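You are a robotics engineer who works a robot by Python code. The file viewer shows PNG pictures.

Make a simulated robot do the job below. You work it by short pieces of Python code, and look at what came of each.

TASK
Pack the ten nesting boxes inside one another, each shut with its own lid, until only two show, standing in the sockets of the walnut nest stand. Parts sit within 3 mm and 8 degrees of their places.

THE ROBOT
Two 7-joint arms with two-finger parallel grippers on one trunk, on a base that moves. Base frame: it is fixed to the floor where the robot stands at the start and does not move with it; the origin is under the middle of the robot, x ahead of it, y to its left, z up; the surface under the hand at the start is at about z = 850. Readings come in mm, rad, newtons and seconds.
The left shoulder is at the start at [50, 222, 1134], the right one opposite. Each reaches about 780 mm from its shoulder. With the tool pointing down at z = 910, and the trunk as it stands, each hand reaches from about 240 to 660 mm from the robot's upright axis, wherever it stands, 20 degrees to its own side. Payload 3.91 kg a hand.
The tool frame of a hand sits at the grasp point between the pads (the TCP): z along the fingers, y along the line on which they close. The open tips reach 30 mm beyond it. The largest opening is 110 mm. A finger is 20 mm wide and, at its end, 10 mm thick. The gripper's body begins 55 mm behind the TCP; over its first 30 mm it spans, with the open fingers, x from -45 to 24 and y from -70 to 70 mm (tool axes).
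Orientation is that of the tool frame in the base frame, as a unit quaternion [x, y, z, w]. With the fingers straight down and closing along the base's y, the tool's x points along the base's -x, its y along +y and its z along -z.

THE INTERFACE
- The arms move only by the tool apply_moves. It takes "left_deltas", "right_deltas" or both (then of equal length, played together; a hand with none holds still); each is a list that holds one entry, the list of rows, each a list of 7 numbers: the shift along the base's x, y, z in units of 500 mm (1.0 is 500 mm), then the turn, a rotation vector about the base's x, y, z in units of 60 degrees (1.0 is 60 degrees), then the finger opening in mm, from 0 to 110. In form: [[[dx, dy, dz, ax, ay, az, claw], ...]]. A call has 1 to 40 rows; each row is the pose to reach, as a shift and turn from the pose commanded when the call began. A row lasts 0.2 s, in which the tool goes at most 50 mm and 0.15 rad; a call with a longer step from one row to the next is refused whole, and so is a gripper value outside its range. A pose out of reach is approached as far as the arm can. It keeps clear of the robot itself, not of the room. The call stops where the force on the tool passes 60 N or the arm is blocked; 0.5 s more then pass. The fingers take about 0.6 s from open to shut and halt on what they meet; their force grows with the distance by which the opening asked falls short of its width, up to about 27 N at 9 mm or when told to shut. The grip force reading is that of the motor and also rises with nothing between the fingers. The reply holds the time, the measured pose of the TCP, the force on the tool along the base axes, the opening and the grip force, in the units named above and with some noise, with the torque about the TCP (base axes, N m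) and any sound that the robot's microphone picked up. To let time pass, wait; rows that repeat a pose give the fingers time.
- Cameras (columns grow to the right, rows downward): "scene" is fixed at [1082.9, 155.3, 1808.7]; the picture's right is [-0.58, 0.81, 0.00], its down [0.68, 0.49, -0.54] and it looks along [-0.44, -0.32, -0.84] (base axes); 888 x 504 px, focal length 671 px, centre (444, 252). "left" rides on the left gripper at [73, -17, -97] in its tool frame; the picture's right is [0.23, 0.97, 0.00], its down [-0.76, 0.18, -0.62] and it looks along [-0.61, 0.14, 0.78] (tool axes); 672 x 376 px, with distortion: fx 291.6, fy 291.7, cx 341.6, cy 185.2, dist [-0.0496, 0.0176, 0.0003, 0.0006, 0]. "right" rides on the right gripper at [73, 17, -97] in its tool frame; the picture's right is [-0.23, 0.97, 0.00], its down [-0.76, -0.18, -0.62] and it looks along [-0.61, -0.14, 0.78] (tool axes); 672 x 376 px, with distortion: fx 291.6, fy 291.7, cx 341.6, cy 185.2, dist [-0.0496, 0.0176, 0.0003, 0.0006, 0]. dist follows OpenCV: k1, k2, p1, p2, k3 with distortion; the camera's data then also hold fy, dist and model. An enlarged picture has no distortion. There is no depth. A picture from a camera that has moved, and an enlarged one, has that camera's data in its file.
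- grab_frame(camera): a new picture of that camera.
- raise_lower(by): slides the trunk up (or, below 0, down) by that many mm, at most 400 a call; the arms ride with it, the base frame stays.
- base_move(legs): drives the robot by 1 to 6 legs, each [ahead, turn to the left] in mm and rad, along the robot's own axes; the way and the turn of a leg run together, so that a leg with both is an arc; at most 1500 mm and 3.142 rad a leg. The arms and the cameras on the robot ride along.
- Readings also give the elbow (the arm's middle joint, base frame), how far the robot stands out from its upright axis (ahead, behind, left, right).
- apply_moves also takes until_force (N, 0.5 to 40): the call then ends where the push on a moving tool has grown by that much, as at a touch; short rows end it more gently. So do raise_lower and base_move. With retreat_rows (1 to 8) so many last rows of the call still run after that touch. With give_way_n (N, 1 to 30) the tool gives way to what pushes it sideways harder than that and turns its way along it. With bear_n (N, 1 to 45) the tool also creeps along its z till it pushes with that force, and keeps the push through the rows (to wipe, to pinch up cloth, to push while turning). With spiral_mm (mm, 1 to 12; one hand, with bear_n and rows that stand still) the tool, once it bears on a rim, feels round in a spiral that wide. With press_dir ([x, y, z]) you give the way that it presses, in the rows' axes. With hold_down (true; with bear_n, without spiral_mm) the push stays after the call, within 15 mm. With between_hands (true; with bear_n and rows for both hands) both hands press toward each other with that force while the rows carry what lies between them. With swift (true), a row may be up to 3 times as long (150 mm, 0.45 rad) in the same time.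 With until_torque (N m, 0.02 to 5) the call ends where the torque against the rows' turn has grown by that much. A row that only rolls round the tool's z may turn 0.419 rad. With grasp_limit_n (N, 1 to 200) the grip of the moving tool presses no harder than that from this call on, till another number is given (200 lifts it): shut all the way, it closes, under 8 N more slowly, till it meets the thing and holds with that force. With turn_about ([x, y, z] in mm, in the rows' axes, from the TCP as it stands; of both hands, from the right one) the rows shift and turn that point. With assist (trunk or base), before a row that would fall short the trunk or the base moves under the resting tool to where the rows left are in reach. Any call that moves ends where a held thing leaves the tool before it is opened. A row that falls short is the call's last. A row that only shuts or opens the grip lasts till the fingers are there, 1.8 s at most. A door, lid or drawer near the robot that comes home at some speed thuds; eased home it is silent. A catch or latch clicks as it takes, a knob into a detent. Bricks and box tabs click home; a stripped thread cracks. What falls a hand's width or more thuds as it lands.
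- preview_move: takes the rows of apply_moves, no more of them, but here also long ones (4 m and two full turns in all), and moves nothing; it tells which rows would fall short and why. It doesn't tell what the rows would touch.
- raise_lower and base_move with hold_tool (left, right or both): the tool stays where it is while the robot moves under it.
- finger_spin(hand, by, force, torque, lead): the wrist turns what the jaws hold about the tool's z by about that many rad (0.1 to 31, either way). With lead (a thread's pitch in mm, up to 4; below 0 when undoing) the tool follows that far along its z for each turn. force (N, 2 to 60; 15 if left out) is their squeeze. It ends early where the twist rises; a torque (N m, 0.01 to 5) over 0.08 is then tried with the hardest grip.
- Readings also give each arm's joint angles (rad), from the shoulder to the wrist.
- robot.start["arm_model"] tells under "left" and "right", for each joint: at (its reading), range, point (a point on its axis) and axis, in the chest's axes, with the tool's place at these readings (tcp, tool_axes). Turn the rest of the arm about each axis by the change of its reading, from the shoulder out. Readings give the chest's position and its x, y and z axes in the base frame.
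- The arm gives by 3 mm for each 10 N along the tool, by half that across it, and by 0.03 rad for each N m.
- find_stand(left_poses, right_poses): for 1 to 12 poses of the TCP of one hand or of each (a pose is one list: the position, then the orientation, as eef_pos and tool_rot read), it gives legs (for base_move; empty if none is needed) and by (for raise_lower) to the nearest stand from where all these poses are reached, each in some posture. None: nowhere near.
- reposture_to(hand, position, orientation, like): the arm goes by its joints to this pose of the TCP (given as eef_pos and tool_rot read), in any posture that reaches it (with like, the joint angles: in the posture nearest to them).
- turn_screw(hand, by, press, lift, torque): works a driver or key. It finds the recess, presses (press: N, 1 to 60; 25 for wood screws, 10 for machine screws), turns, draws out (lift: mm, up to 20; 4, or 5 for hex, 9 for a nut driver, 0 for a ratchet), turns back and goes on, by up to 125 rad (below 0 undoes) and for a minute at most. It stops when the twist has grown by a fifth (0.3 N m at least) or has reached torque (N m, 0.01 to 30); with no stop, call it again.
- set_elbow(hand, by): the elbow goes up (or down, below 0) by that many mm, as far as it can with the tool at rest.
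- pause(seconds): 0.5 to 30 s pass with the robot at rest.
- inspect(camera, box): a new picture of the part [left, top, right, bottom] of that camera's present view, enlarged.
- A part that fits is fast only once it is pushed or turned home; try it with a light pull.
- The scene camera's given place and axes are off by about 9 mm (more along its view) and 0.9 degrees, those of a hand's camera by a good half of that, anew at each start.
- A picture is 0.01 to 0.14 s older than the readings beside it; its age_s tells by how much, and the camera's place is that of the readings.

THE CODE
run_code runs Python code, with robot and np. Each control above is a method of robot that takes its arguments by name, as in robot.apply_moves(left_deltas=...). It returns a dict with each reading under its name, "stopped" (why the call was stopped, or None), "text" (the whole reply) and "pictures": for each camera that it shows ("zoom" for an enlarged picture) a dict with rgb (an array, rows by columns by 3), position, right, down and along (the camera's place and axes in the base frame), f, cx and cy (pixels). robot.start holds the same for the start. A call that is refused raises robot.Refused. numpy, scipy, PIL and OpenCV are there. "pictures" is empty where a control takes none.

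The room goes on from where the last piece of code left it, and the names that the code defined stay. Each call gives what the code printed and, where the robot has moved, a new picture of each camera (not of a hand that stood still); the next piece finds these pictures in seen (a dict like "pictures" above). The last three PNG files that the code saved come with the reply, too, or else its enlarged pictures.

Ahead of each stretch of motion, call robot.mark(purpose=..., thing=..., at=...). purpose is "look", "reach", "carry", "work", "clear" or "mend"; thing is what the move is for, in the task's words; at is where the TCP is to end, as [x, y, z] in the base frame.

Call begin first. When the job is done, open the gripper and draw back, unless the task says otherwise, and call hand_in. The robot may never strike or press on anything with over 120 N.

Request:
begin()

```text
The code runs in /workdir/runs/start0.
time_s: 0.0
left_eef_pos: [404.0, -8.4, 1183.2]
left_tool_rot: [0.0, 1.0, 0.0, 0.0]
left_force: [0.1, 0.2, 0.5]
left_ft_torque: [-0.02, 0.02, 0.01]
left_opening: 110.0
left_grasp_force: 0.0
left_joint angles: [2.061, 0.154, -1.419, 1.337, 2.011, -1.883, 1.29]
left_elbow: [312.6, 247.7, 1276.9]
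right_eef_pos: [334.9, -347.9, 1000.3]
right_tool_rot: [0.0, 1.0, 0.001, 0.0]
right_force: [-0.6, 0.1, 0.5]
right_ft_torque: [-0.01, 0.0, 0.04]
right_opening: 109.7
right_grasp_force: 0.2
right_joint angles: [-0.216, 1.941, 0.232, 2.14, 1.88, -1.379, 0.621]
right_elbow: [90.2, -500.4, 1239.8]
trunk travel left (down, up): [-376.0, 107.0]
robot x, y, heading: [1.1, -2.4, -0.0]
stands out: [448.0, 293.0, 311.0, 571.0]
chest position: [0.3, 0.2, 1134.5]
chest axes: [[1.0, 0.0, 0.0], [0.0, 1.0, 0.0], [0.0, 0.0, 1.0]]
at 0 s; pictures: scene, right, left
```

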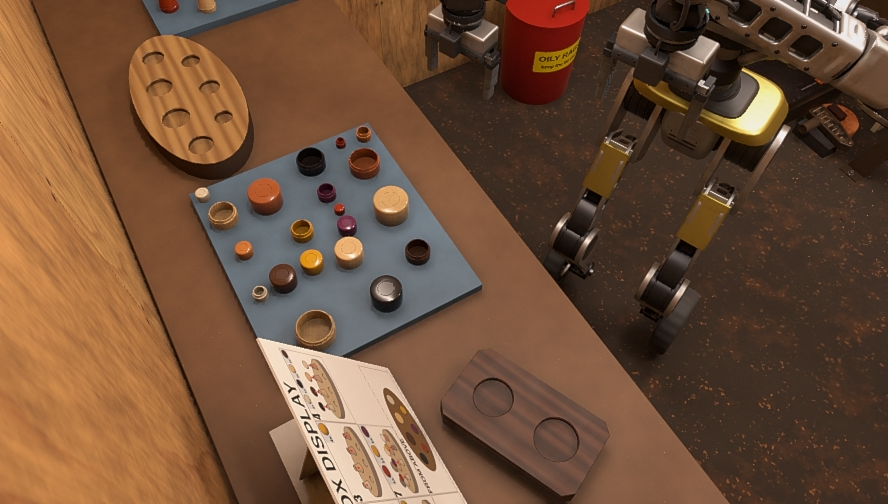

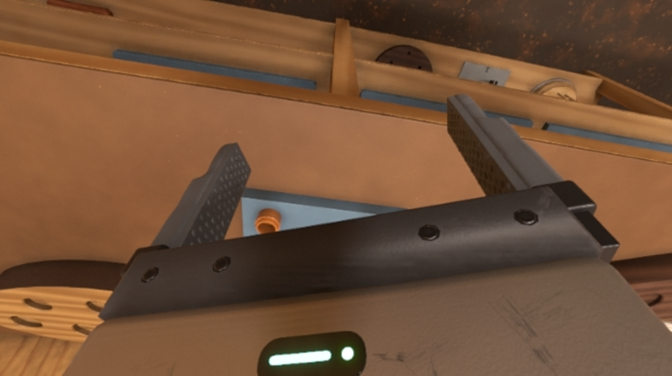

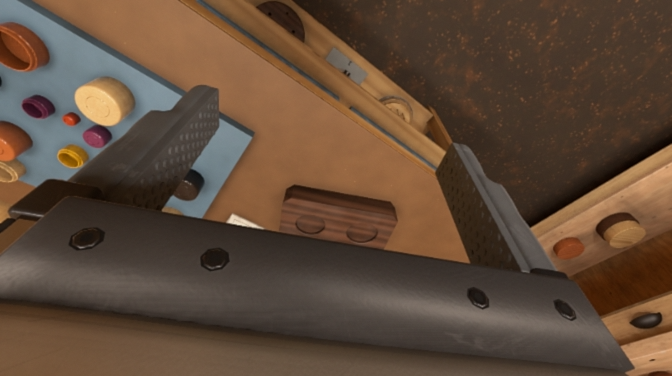

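```python
from PIL import Image
import json
print(robot.start.keys())
for k,v in robot.start['pictures'].items():
    print(k,{a:b for a,b in v.items() if a!='rgb'})
print(robot.start['arm_model'])
z=robot.inspect(camera='scene',box=[180,110,490,365])
print(z.keys(), z['text'])
print({a:b for a,b in z['pictures']['zoom'].items() if a!='rgb'}, z['pictures']['zoom']['rgb'].shape)
z2=robot.inspect(camera='scene',box=[250,330,480,504])
z3=robot.inspect(camera='scene',box=[425,335,625,504])
```

```text
dict_keys(['stopped', 'text', 'time_s', 'left_eef_pos', 'left_tool_rot', 'left_force', 'left_ft_torque', 'left_opening', 'left_grasp_force', 'left_joint angles', 'left_elbow', 'right_eef_pos', 'right_tool_rot', 'right_force', 'right_ft_torque', 'right_opening', 'right_grasp_force', 'right_joint angles', 'right_elbow', 'trunk travel left (down, up)', 'robot x, y, heading', 'stands out', 'chest position', 'chest axes', 'pictures', 'arm_model'])
scene {'position': array([1082.9,  155.3, 1808.7]), 'right': array([-0.5823,  0.813 ,  0.    ]), 'down': array([ 0.6829,  0.4892, -0.5425]), 'along': array([-0.4411, -0.3159, -0.84  ]), 'f': 671.4, 'cx': 444.0, 'cy': 252.0, 'age_s': 0.088}
right {'position': array([ 262.7, -331.5, 1097.7]), 'right': array([ 0.2252,  0.9743, -0.0017]), 'down': array([ 0.7613, -0.1749,  0.6243]), 'along': array([ 0.6079, -0.1419, -0.7812]), 'f': 291.6, 'cx': 341.6, 'cy': 185.2, 'fy': 291.7, 'dist': array([-0.0496,  0.0176,  0.0003,  0.0006,  0.    ]), 'model': 'radial', 'age_s': 0.04}
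left {'position': array([ 330.1,  -24. , 1281.4]), 'right': array([-0.229 ,  0.9734,  0.0011]), 'down': array([0.7616, 0.1783, 0.6231]), 'along': array([ 0.6063,  0.1436, -0.7822]), 'f': 291.6, 'cx': 341.6, 'cy': 185.2, 'fy': 291.7, 'dist': array([-0.0496,  0.0176,  0.0003,  0.0006,  0.    ]), 'model': 'radial', 'age_s': 0.034}
{'left': {'at': [2.06141, 0.15394, -1.41965, 1.33657, 2.01044, -1.88304, 1.2905], 'range': [[-1.15192, 2.96706], [-0.40143, 2.56563], [-2.56563, 2.56563], [0.03491, 2.51327], [-2.86234, 2.86234], [-2.00713, 2.00713], [-3.00197, 3.00197]], 'point': [[50.0, 157.8, 0.0], [50.0, 222.2, 0.0], [127.8, 235.9, 41.6], [310.6, 248.3, 142.7], [351.6, 171.5, 179.0], [403.1, -7.6, 239.1], [403.2, -7.6, 184.1]], 'axis': [[0.0, -1.0, 0.0], [-0.4712, 0.0, 0.882], [-0.8716, -0.1533, -0.4656], [0.4862, -0.1487, -0.8611], [-0.2633, 0.9147, -0.3067], [-0.9609, -0.2768, -0.0005], [-0.0003, -0.0006, 1.0]], 'slides': [False, False, False, False, False, False, False], 'tcp': [403.2, -7.5, 49.1], 'tool_axes': [[-1.0, -0.0002, -0.0003], [-0.0002, 1.0, 0.0006], [0.0003, 0.0006, -1.0]]}, 'right': {'at': [-0.21694, 1.94133, 0.23178, 2.13942, 1.8792, -1.37881, 0.62081], 'range': [[-1.15192, 2.96706], [-0.40143, 2.56563], [-2.56563, 2.56563], [0.03491, 2.51327], [-2.86234, 2.86234], [-2.00713, 2.00713], [-3.00197, 3.00197]], 'point': [[50.0, -157.8, 0.0], [50.0, -222.2, 0.0], [57.0, -305.5, 31.6], [93.1, -498.0, 105.2], [178.7, -460.1, 93.6], [334.9, -348.1, 56.2], [334.9, -348.1, 1.2]], 'axis': [[0.0, -1.0, 0.0], [-0.9766, 0.0, 0.2152], [0.0779, -0.9322, 0.3536], [-0.029, 0.3524, 0.9354], [0.7978, 0.572, -0.1907], [0.5826, -0.8128, -0.0003], [-0.0001, 0.0003, -1.0]], 'slides': [False, False, False, False, False, False, False], 'tcp': [334.9, -348.0, -133.8], 'tool_axes': [[-1.0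, -0.001, 0.0001], [-0.001, 1.0, 0.0003], [-0.0001, 0.0003, -1.0]]}}
dict_keys(['stopped', 'text', '1.98 times; it has an f, cx and cy of its own', 'pictures']) 1.98 times; it has an f, cx and cy of its own
{'position': array([1082.9,  155.3, 1808.7]), 'right': array([-0.5823,  0.813 ,  0.    ]), 'down': array([ 0.6829,  0.4892, -0.5425]), 'along': array([-0.4411, -0.3159, -0.84  ]), 'f': 1326.9, 'cx': 659.4, 'cy': 280.7, 'age_s': 0.088} (504, 888, 3)
at 0 s; pictures: 002_zoom.png, 003_zoom.png, 004_zoom.png
```

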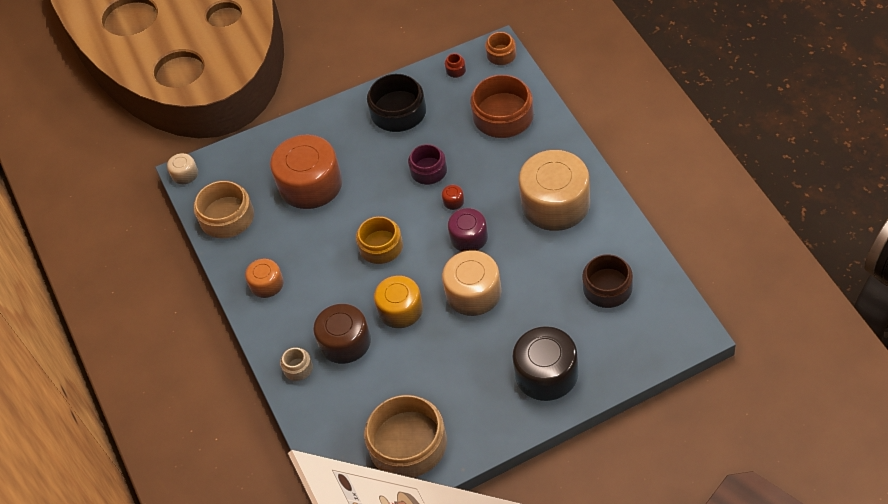

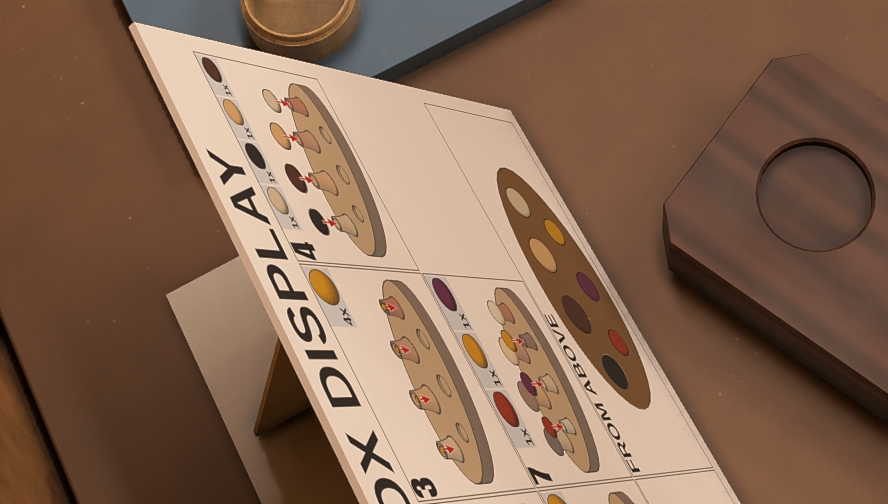

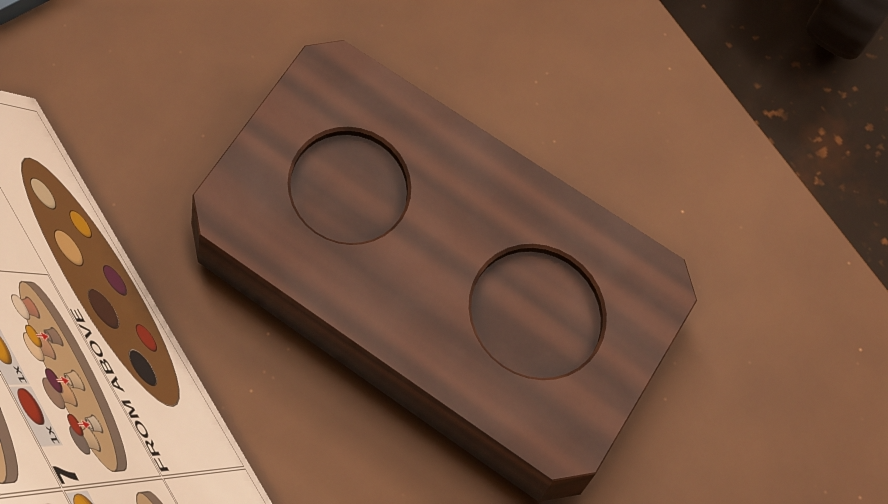

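```python
Z={}
for n,b in dict(a=[285,115,425,195],b=[185,165,325,245],c=[290,180,440,275]).items():
    Z[n]=robot.inspect(camera='scene',box=b)['pictures']['zoom']
    print(n,Z[n]['f'],Z[n]['cx'],Z[n]['cy'])
```

```text
a 4229.6 1004.7 863.1
b 4229.6 1634.7 548.1
c 3561.7 863.1 382.0
at 0 s; pictures: 005_zoom.png, 006_zoom.png, 007_zoom.png
```

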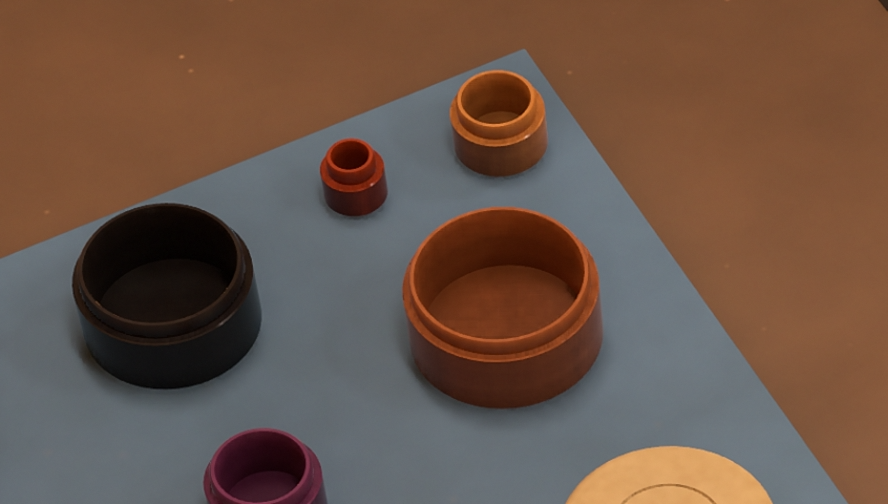

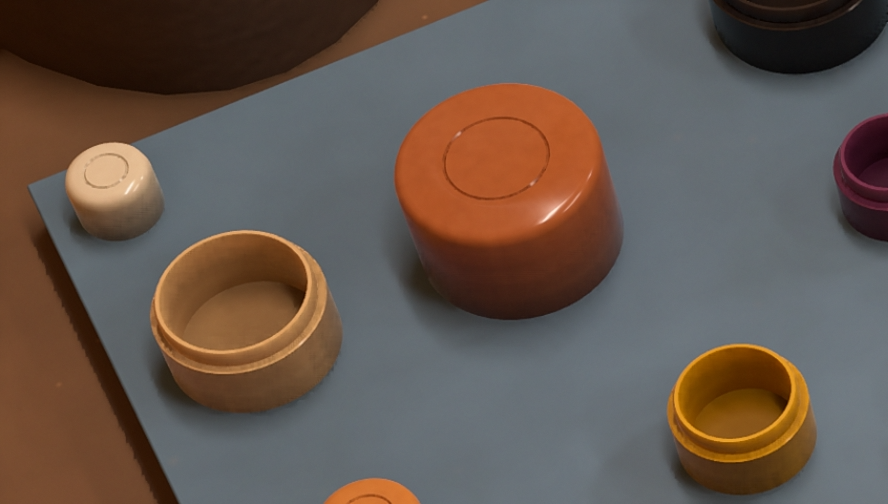

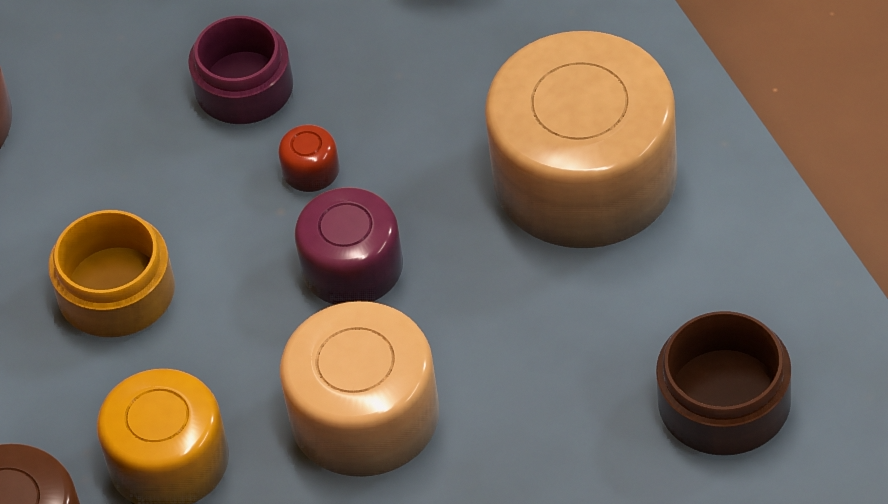

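```python
for n,b in dict(d=[225,225,375,310],e=[275,265,425,355],f=[100,0,400,180]).items():
    Z[n]=robot.inspect(camera='scene',box=b)['pictures']['zoom']
    print(n,Z[n]['f'],Z[n]['cx'],Z[n]['cy'])
```

```text
d 3974.4 1296.5 160.2
e 3759.6 970.4 -72.8
f 1879.8 987.2 705.6
at 0 s; pictures: 008_zoom.png, 009_zoom.png, 010_zoom.png
```

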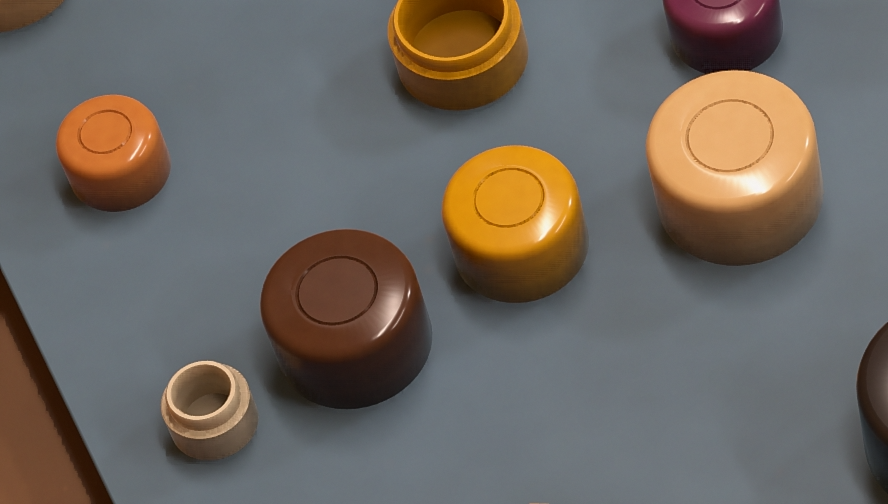

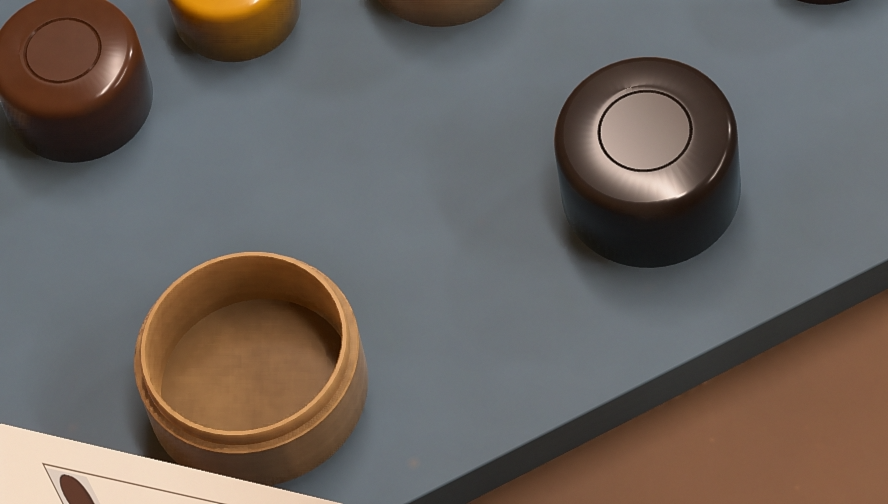

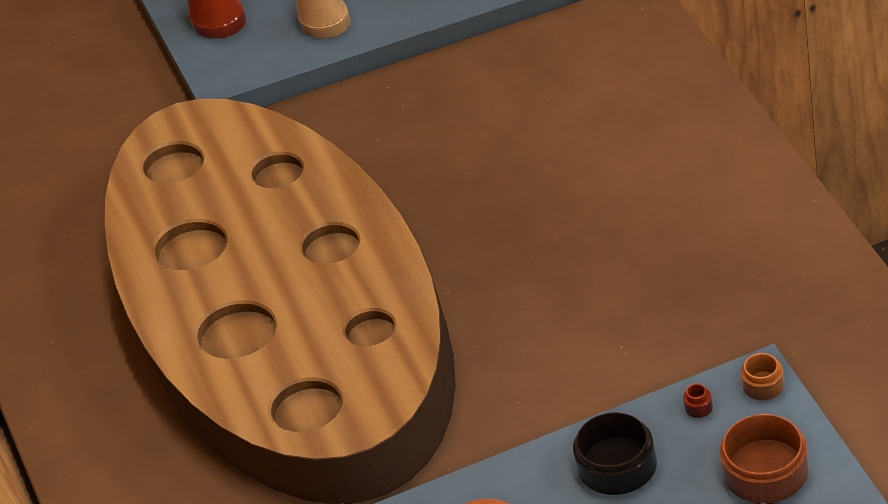

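```python
import cv2, pickle, time
from scipy.spatial.transform import Rotation as Rot
from scipy.optimize import least_squares
from scipy import ndimage as ndi
np.set_printoptions(precision=2,suppress=True,linewidth=160)
def ray(c,u,v):
    x=(u-c['cx'])/c['f']; y=(v-c['cy'])/c.get('fy',c['f'])
    if 'dist' in c and c['dist'] is not None:
        p=cv2.undistortPoints(np.array([[[x,y]]],float),np.eye(3),np.array(c['dist'],float))[0,0]; x,y=p
    return c['along']+x*c['right']+y*c['down']
def bp(c,u,v,z):
    d=ray(c,u,v); t=(z-c['position'][2])/d[2]; return c['position']+t*d
S=robot.start['pictures']['scene']
z0=z['pictures']['zoom']
for p in [(510,26),(157,166),(735,346)]:
    print('mat',bp(z0,*p,862))
print('mat bottom',bp(z0,735,355,850), bp(z0,735,346,860))
# ring / rim centres, widths in px
obs=dict(redB=('a',350,154,65),orangeB=('a',496,98,97),blackB=('a',162,265,184),terraB=('a',501,274,198),purpleB=('c',238,49,102),
 yellowB=('c',106,251,120),brownB=('c',724,360,134),beechB=('b',235,291,180),creamB=('d',201,389,92),oakB=('e',243,343,226),
 creamL=('b',106,170,92),terraL=('b',496,157,214),redL=('c',307,143,59),purpleL=('c',345,224,105),oakL=('c',580,100,189),beechL=('c',355,360,154),yellowL=('c',157,415,125),orangeL=('d',105,131,107),brownL=('d',338,290,164),blackL=('e',645,130,184))
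for n,(k,u,v,w) in obs.items():
    c=Z[k]; p=bp(c,u,v,885); d=(p-c['position'])@c['along']
    print(n,p,round(w*d/c['f'],1))
c=z3['pictures']['zoom']
for u,v,w in [(349,185,122),(538,311,137)]:
    p=bp(c,u,v,875); d=(p-c['position'])@c['along']; print(p,w*d/c['f'])
for p in [(305,45),(344,40),(685,259),(697,299),(595,473),(555,480),(199,234),(193,196)]: print(bp(c,*p,875))
zl=robot.inspect(camera='left',box=[0,0,260,230])
zr=robot.inspect(camera='right',box=[200,160,400,260])
zs=robot.inspect(camera='scene',box=[400,0,760,160])
```

```text
mat [ 431.13 -489.68  862.  ]
mat [ 749.08 -639.69  862.  ]
mat [ 601.55 -112.87  862.  ]
mat bottom [ 602.62 -111.46  850.  ] [ 600.54 -113.43  860.  ]
redB [ 508.92 -490.58  885.  ] 19.0
orangeB [ 467.08 -469.96  885.  ] 28.6
blackB [ 572.63 -506.73  885.  ] 52.6
terraB [ 518.77 -425.73  885.  ] 56.6
purpleB [ 611.56 -434.91  885.  ] 33.5
yellowB [ 697.18 -415.46  885.  ] 37.9
brownB [ 616.36 -231.86  885.  ] 41.5
beechB [ 751.08 -548.25  885.  ] 48.7
creamB [ 827.09 -387.36  885.  ] 24.5
oakB [ 823.33 -274.83  885.  ] 61.7
creamL [ 742.5  -607.32  885.  ] 25.4
terraL [ 676.53 -523.01  885.  ] 59.2
redL [ 627.71 -391.45  885.  ] 19.0
purpleL [ 645.14 -360.77  885.  ] 33.4
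oakL [ 562.69 -330.57  885.  ] 61.5
beechL [ 682.96 -324.85  885.  ] 47.7
yellowL [ 733.84 -361.24  885.  ] 38.4
orangeL [ 782.87 -467.    885.  ] 29.7
brownL [ 783.12 -378.85  885.  ] 44.4
blackL [ 706.88 -227.12  885.  ] 52.0
[754.93   8.3  875.  ] 59.434861143541454
[754.93 114.64 875.  ] 64.44379900392474
[705.89 -50.66 875.  ]
[692.06 -36.1  875.  ]
[692.41 158.95 875.  ]
[706.29 172.75 875.  ]
[803.72 172.94 875.  ]
[816.85 159.82 875.  ]
[817.47 -36.77 875.  ]
[803.71 -50.23 875.  ]
at 0 s; pictures: 011_zoom.png, 012_zoom.png, 013_zoom.png
```

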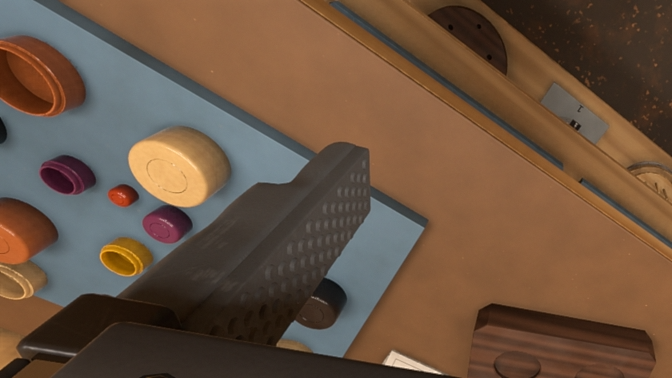

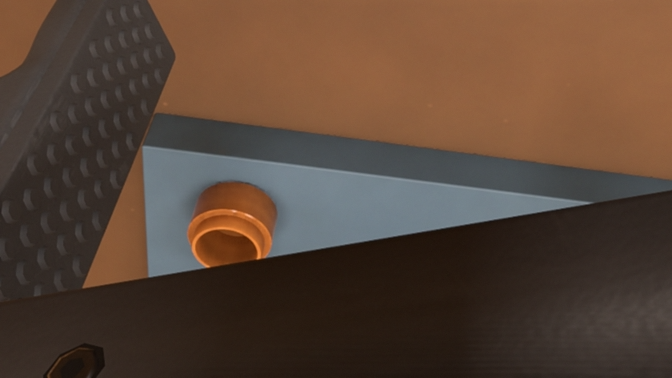

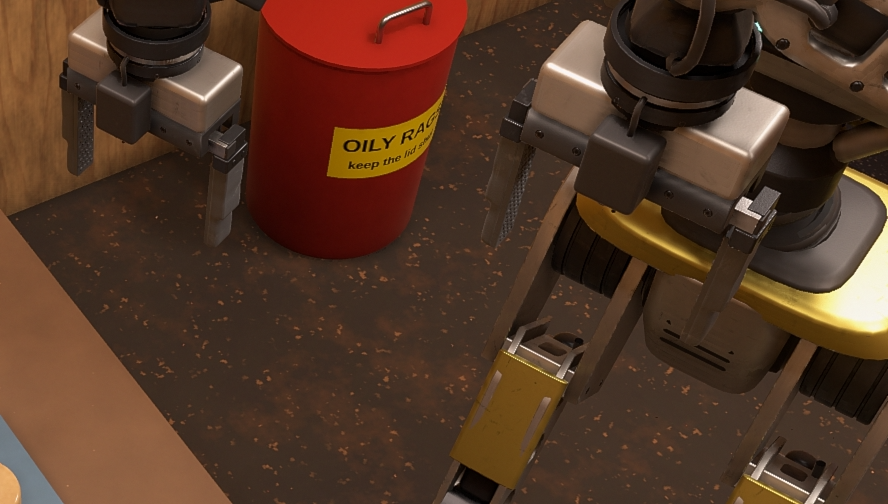

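```python
def proj(c,P):
    P=np.asarray(P,float); d=P-c['position']; zc=d@c['along']; x=d@c['right']/zc; y=d@c['down']/zc
    if c.get('dist') is not None:
        k1,k2,p1,p2,k3=c['dist']; r2=x*x+y*y; s=1+k1*r2+k2*r2*r2
        x,y=x*s+2*p1*x*y+p2*(r2+2*x*x), y*s+p1*(r2+2*y*y)+2*p2*x*y
    return np.stack([c['cx']+c['f']*x,c['cy']+c.get('fy',c['f'])*y],-1)
def zoom(cam,box,n=1):
    ps=[robot.inspect(camera=cam,box=[float(b) for b in box])['pictures']['zoom'] for i in range(n)]
    c=dict(ps[0]); c['rgb']=np.mean([p['rgb'].astype(np.float32) for p in ps],0)
    for k in ['position','right','down','along']: c[k]=np.mean([p[k] for p in ps],0)
    return c
rough={n:bp(Z[k],u,v,885) for n,(k,u,v,w) in obs.items()}
SZ={}
t=time.time()
for n,p in rough.items():
    u,v=np.round(proj(S,p-[0,0,10]))
    SZ[n]=zoom('scene',[u-74,v-42,u+74,v+42],2)
print(time.time()-t, SZ['redB']['f'],SZ['redB']['cx'],SZ['redB']['cy'])
def save(name,a): Image.fromarray(np.clip(a,0,255).astype(np.uint8)).save(name)
def crop(n,h=150,s=3): 
    a=SZ[n]['rgb'][252-h:252+h,444-h:444+h]; return cv2.resize(a,None,fx=s,fy=s,interpolation=cv2.INTER_CUBIC)
save('a.png',np.hstack([crop('terraB',130,3),crop('terraL',130,3)]))
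save('b.png',np.vstack([np.hstack([crop('redB',65,4),crop('creamB',65,4),crop('orangeB',65,4)]),np.hstack([crop('redL',65,4),crop('creamL',65,4),crop('orangeL',65,4)])]))
zz=zoom('scene',[480,100,880,400]); save('c.png',zz['rgb']*1.6)
th=np.radians(-24.3); U=np.array([np.cos(th),np.sin(th),0]); V=np.array([-np.sin(th),np.cos(th),0])
for p in [(334,0),(404,87),(735,504)]:
    q=bp(S,*p,850); print(q,q@U,q@V)
```

```text
16.60290503501892 4028.1 1062.0 906.0
[ 175.97 -797.87  850.  ] 488.7191208292017 -654.7705917844436
[ 303.88 -502.07  850.  ] 483.5621607610789 -332.53661731838923
[681.31 357.48 850.  ] 473.8375745409442 606.1741586865014
at 0 s; pictures: a.png, b.png, c.png
```

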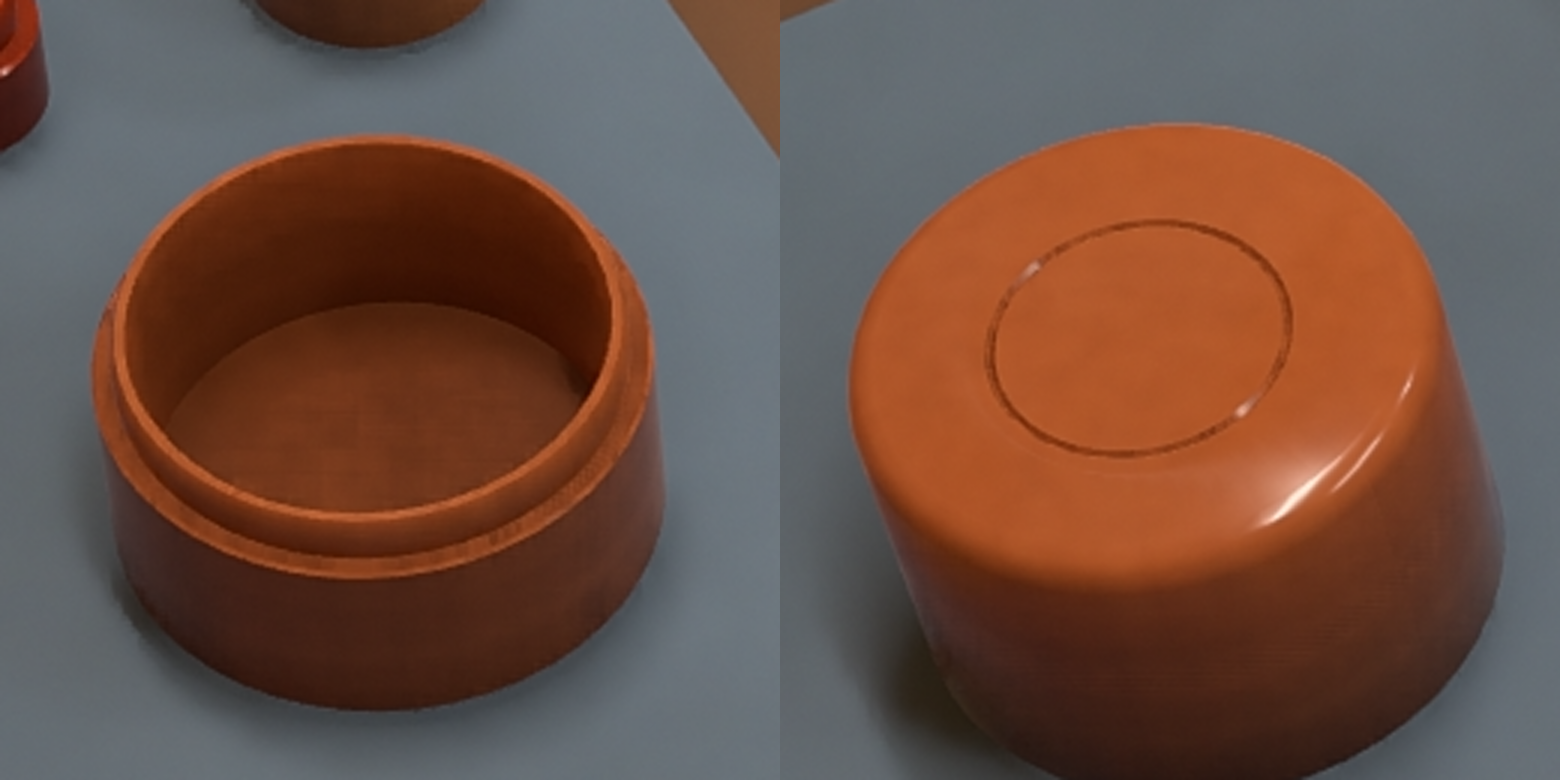

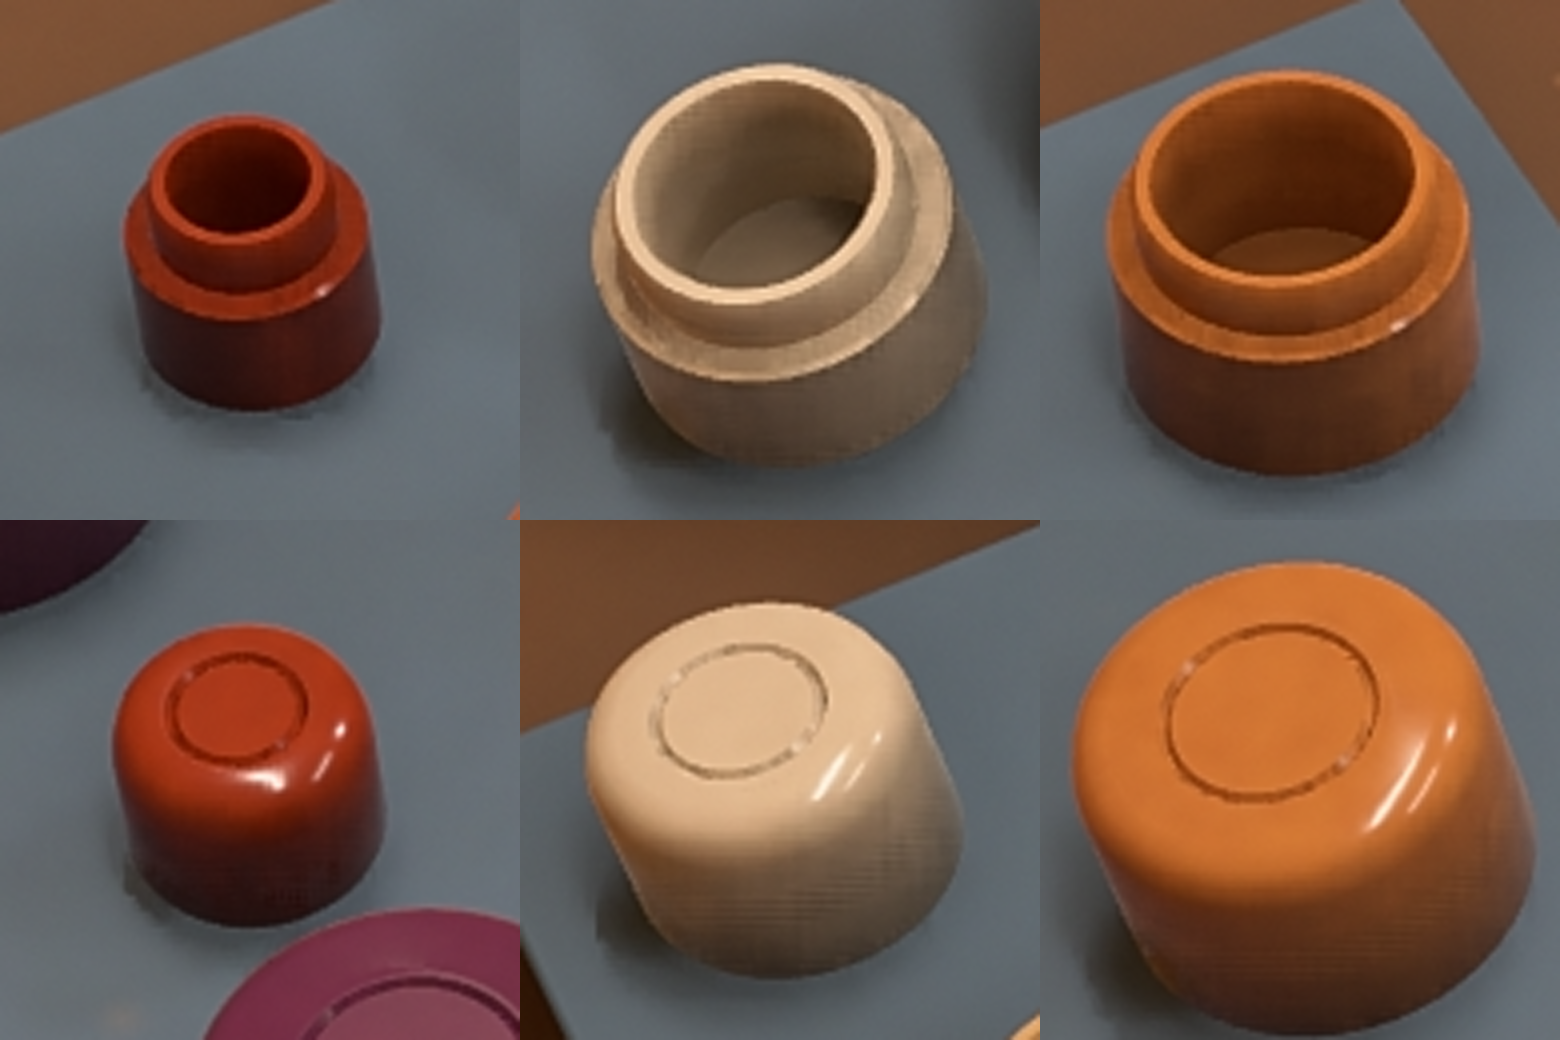

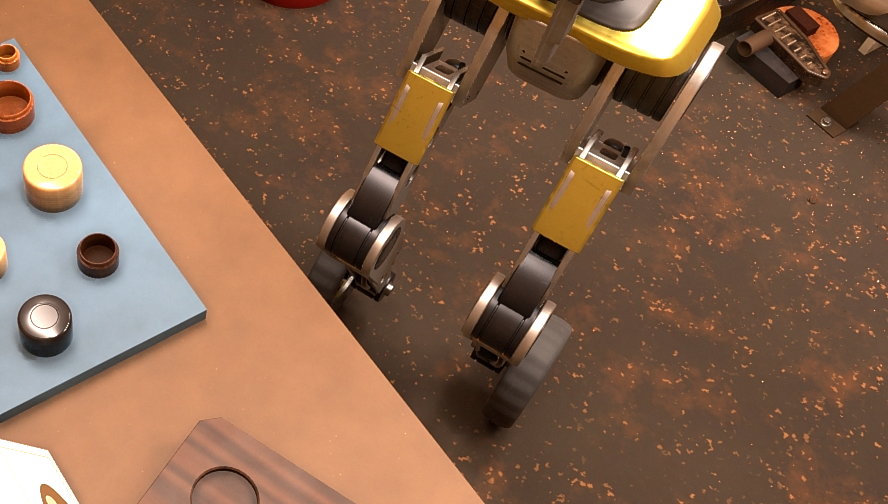

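```python
def sym(c,pl,pr):
    r=least_squares(lambda q:np.r_[proj(c,[q[0],q[1],q[2]])-pl,proj(c,[q[0],-q[1],q[2]])-pr],[100,150,400]); return r.x,r.fun
print('knee',sym(zz,(510,318),(360,235)))
print('knee outer/inner',sym(zz,(535,333),(338,220)),sym(zz,(484,305),(387,248)))

def samp(img,pts):
    p=(pts-0.5).astype(np.float32)
    return cv2.remap(img,p[...,0],p[...,1],cv2.INTER_LINEAR,borderMode=cv2.BORDER_REPLICATE)
def prep(c,s=1.0):
    k='g%g'%s
    if k not in c: c[k]=cv2.GaussianBlur(c['rgb'].astype(np.float32),(0,0),s)
    return c[k]
def edge(c,p,n,rng,mode='edge',s=0.8):
    img=prep(c,s); st=0.25 if rng<8 else 0.5
    ts=np.arange(-rng,rng+1e-6,st)
    P=p[:,None,:]+ts[None,:,None]*n[:,None,:]
    if mode=='edge':
        g=np.linalg.norm(samp(img,P+0.7*s*n[:,None,:])-samp(img,P-0.7*s*n[:,None,:]),axis=-1)
    else:
        w=mode; a=samp(img,P).sum(-1); g=np.minimum(samp(img,P+w*n[:,None,:]).sum(-1),samp(img,P-w*n[:,None,:]).sum(-1))-a
    gw=g*(1-0.35*(ts/rng)**2)
    i=gw.argmax(1); ii=np.arange(len(p))
    for _ in range(3):
        i=np.clip(i,1,len(ts)-2); i=i+np.stack([g[ii,i-1],g[ii,i],g[ii,i+1]],1).argmax(1)-1
    ok=(i>0)&(i<len(ts)-1); i=np.clip(i,1,len(ts)-2)
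    a,b,d=g[ii,i-1],g[ii,i],g[ii,i+1]; den=a-2*b+d; off=np.where(den<-1e-6,0.5*(a-d)/np.minimum(den,-1e-6),0)
    t=ts[i]+np.clip(off,-1,1)*st; q=p+t[:,None]*n
    H,W=img.shape[:2]; ok&=(q[:,0]>3)&(q[:,0]<W-3)&(q[:,1]>3)&(q[:,1]<H-3)
    return q,b,ok
def circ(ctr,r,h,a): return np.stack([ctr[0]+r*np.cos(a),ctr[1]+r*np.sin(a),ctr[2]+h+0*a],-1)
def tang(a): return np.stack([-np.sin(a),np.cos(a),0*a],-1)
def azim(c,ctr): d=c['position']-ctr; return np.arctan2(d[1],d[0]),np.hypot(d[0],d[1])
def arc(a0,lo,hi,n,both=False):
    a=np.radians(np.linspace(lo,hi,n))
    return a0+(np.r_[a,-a] if both else a)
def sides(c,ctr,R,h0,h1,n=8):
    a0,D=azim(c,ctr); b=np.arccos(min(R/D,0.999)); hs=np.linspace(h0,h1,n)
    P=np.vstack([circ(ctr,R,hs,np.full(n,a0+b)),circ(ctr,R,hs,np.full(n,a0-b))]); return P,np.tile([0,0,1.],(2*n,1))
def base_curves(c,ctr,R,h1,h2,Rn,Ri,hf):
    a0,D=azim(c,ctr); b=np.degrees(np.arccos(min(R/D,0.999))); o={}
    a=arc(a0,-b+4,b-4,40); o['bot']=(circ(ctr,R,0,a),tang(a))
    a=arc(a0,-b-15,b+15,50); o['sh']=(circ(ctr,R,h1,a),tang(a))
    a=arc(a0,-110,110,50); o['in']=(circ(ctr,Ri,h2,a),tang(a))
    a=arc(a0,112,248,30); o['inf']=(circ(ctr,Ri,h2,a),tang(a))
    a=arc(a0,150,210,20); o['nf']=(circ(ctr,Rn,h2,a),tang(a))
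    a=arc(a0,-70,70,20); o['nn']=(circ(ctr,Rn,h2,a),tang(a))
    a=arc(a0,160,200,12); o['fl']=(circ(ctr,Ri,hf,a),tang(a))
    o['side']=sides(c,ctr,R,1,h1-1)
    return o
def lid_curves(c,ctr,R,H,rr):
    a0,D=azim(c,ctr); b=np.degrees(np.arccos(min(R/D,0.999))); o={}
    a=arc(a0,-b+4,b-4,50); o['bot']=(circ(ctr,R,0,a),tang(a))
    a=arc(a0,-180,175,50); o['ring']=(circ(ctr,rr,H,a),tang(a))
    o['side']=sides(c,ctr,R,1,H*0.65,12)
    return o
def match(c,cur,rng,thr=3,s=0.8,ringw=2.0):
    m={}
    for k,(P,T) in cur.items():
        p=proj(c,P); t=proj(c,P+0.05*T)-p; t/=np.linalg.norm(t,axis=1)[:,None]; n=np.stack([t[:,1],-t[:,0]],1)
        q,g,ok=edge(c,p,n,rng[k] if isinstance(rng,dict) else rng,ringw if k=='ring' else 'edge',s); m[k]=(q,n,ok&(g>thr))
    return m
def resid(c,cur,m): return np.concatenate([(((proj(c,cur[k][0])-q)*n).sum(1))[ok] for k,(q,n,ok) in m.items()])
def draw(c,curs,s=1,gain=1.0):
    im=cv2.resize(np.clip(c['rgb']*gain,0,255).astype(np.uint8),None,fx=s,fy=s,interpolation=cv2.INTER_CUBIC)
    for cur in curs:
        for k,(P,T) in cur.items():
            for p in proj(c,P):
                if np.all(np.abs(p)<5000): cv2.circle(im,(int(round((p[0]*s-0.5)*16)),int(round((p[1]*s-0.5)*16))),14,(0,255,0),-1,cv2.LINE_AA,4)
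    return im
cols=['red','cream','orange','purple','yellow','brown','beech','black','terra','oak']
ZM=862.
FB={};FL={}
for i,col in enumerate(cols):
    R=(19.0+4.73*i)/2
    for typ in 'BL':
        n=col+typ; c=SZ[n]; k,u,v,w=obs[n]; best=None
        img=prep(c,0.8)
        for H in np.arange(14+1.0*i,24+(1.8 if typ=='B' else 4.2)*i,0.3):
            ctr=bp(Z[k],u,v,ZM+H); ctr[2]=ZM
            cur=lid_curves(c,ctr,R,H,R/2); P,T=cur['bot']; p=proj(c,P); t=proj(c,P+0.05*T)-p; t/=np.linalg.norm(t,axis=1)[:,None]; nn=np.stack([t[:,1],-t[:,0]],1)
            sc=np.median(np.linalg.norm(samp(img,p+1.5*nn[None])-samp(img,p-1.5*nn[None]),axis=-1))
            if best is None or sc>best[0]: best=(sc,H,ctr)
        _,H,ctr=best
        if typ=='B':
            x=np.array([ctr[0],ctr[1],R,H-5.5,H,R-2.7,R-3.9,2.5]); fn=lambda x:base_curves(c,np.r_[x[:2],ZM],*x[2:])
        else:
            x=np.array([ctr[0],ctr[1],R,H,R/2]); fn=lambda x:lid_curves(c,np.r_[x[:2],ZM],*x[2:])
        for rng in [3,2.5,2,1.5,1.5]:
            m=match(c,fn(x),rng,thr=2); x0=x.copy()
            r=least_squares(lambda x:np.r_[resid(c,fn(x),m),0.05*(x-x0)],x,loss='soft_l1',f_scale=0.3); x=r.x
        (FB if typ=='B' else FL)[col]=x
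        print(n,x,round(r.fun.std(),2))
def tile(ims,w): 
    return np.vstack([np.hstack(ims[i:i+w]) for i in range(0,len(ims),w)])
save('a.png',tile([draw(SZ[k+'B'],[base_curves(SZ[k+'B'],np.r_[FB[k][:2],ZM],*FB[k][2:])],1.5)[378-200:378+200,666-200:666+200] for k in cols],5))
save('b.png',tile([draw(SZ[k+'L'],[lid_curves(SZ[k+'L'],np.r_[FL[k][:2],ZM],*FL[k][2:])],1.5)[378-160:378+270,666-200:666+200] for k in cols],5))
```

```text
knee (array([158.78, 118.55, 452.89]), array([ 0.  , -0.01, -0.01,  0.01]))
knee outer/inner (array([159.82, 156.66, 456.09]), array([ 0.84, -1.51, -0.89,  1.61])) (array([145.35,  78.84, 433.74]), array([ 0.7 , -1.26, -0.72,  1.3 ]))
redB [ 505.21 -495.12    9.35   10.41   16.72    6.01    6.05    3.67] 0.46
redL [ 623.76 -396.9     9.25   13.96    4.65] 0.43
creamB [ 825.92 -390.39   11.79   11.73   17.34    9.13    7.97    1.89] 0.39
creamL [ 740.67 -612.46   11.85   16.57    5.88] 0.5
orangeB [ 464.34 -472.87   14.02   12.96   18.55   11.39   10.25    2.05] 0.34
orangeL [ 782.16 -469.13   13.91   19.57    7.05] 0.54
purpleB [ 610.19 -437.63   16.35   14.19   19.84   13.66   12.6     2.04] 0.4
purpleL [ 645.19 -360.96   16.11   22.36    8.17] 0.45
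yellowB [ 696.6  -416.75   18.77   15.46   21.01   16.07   14.97    1.82] 0.41
yellowL [ 735.08 -359.85   18.38   25.36    9.34] 0.5
brownB [ 616.18 -232.31   21.03   16.79   22.28   18.24   17.18    1.72] 0.4
brownL [ 785.19 -376.22   20.84   27.92   10.54] 0.56
beechB [ 751.81 -547.91   23.51   18.07   23.64   20.86   19.71    2.01] 0.45
beechL [ 686.46 -320.83   23.14   30.82   11.64] 0.52
blackB [ 573.92 -506.16   25.62   19.34   25.54   22.42   22.44    1.5 ] 0.5
blackL [ 711.54 -222.82   25.52   33.41   12.77] 0.62
terraB [ 521.08 -424.12   27.87   20.62   26.24   25.27   24.18    2.02] 0.54
terraL [ 682.28 -513.58   28.74   35.25   14.04] 0.37
oakB [ 824.34 -272.75   30.36   21.54   27.35   27.78   26.59    1.78] 0.5
oakL [ 572.35 -322.06   29.98   39.21   15.1 ] 0.59
at 0 s; pictures: a.png, b.png
```

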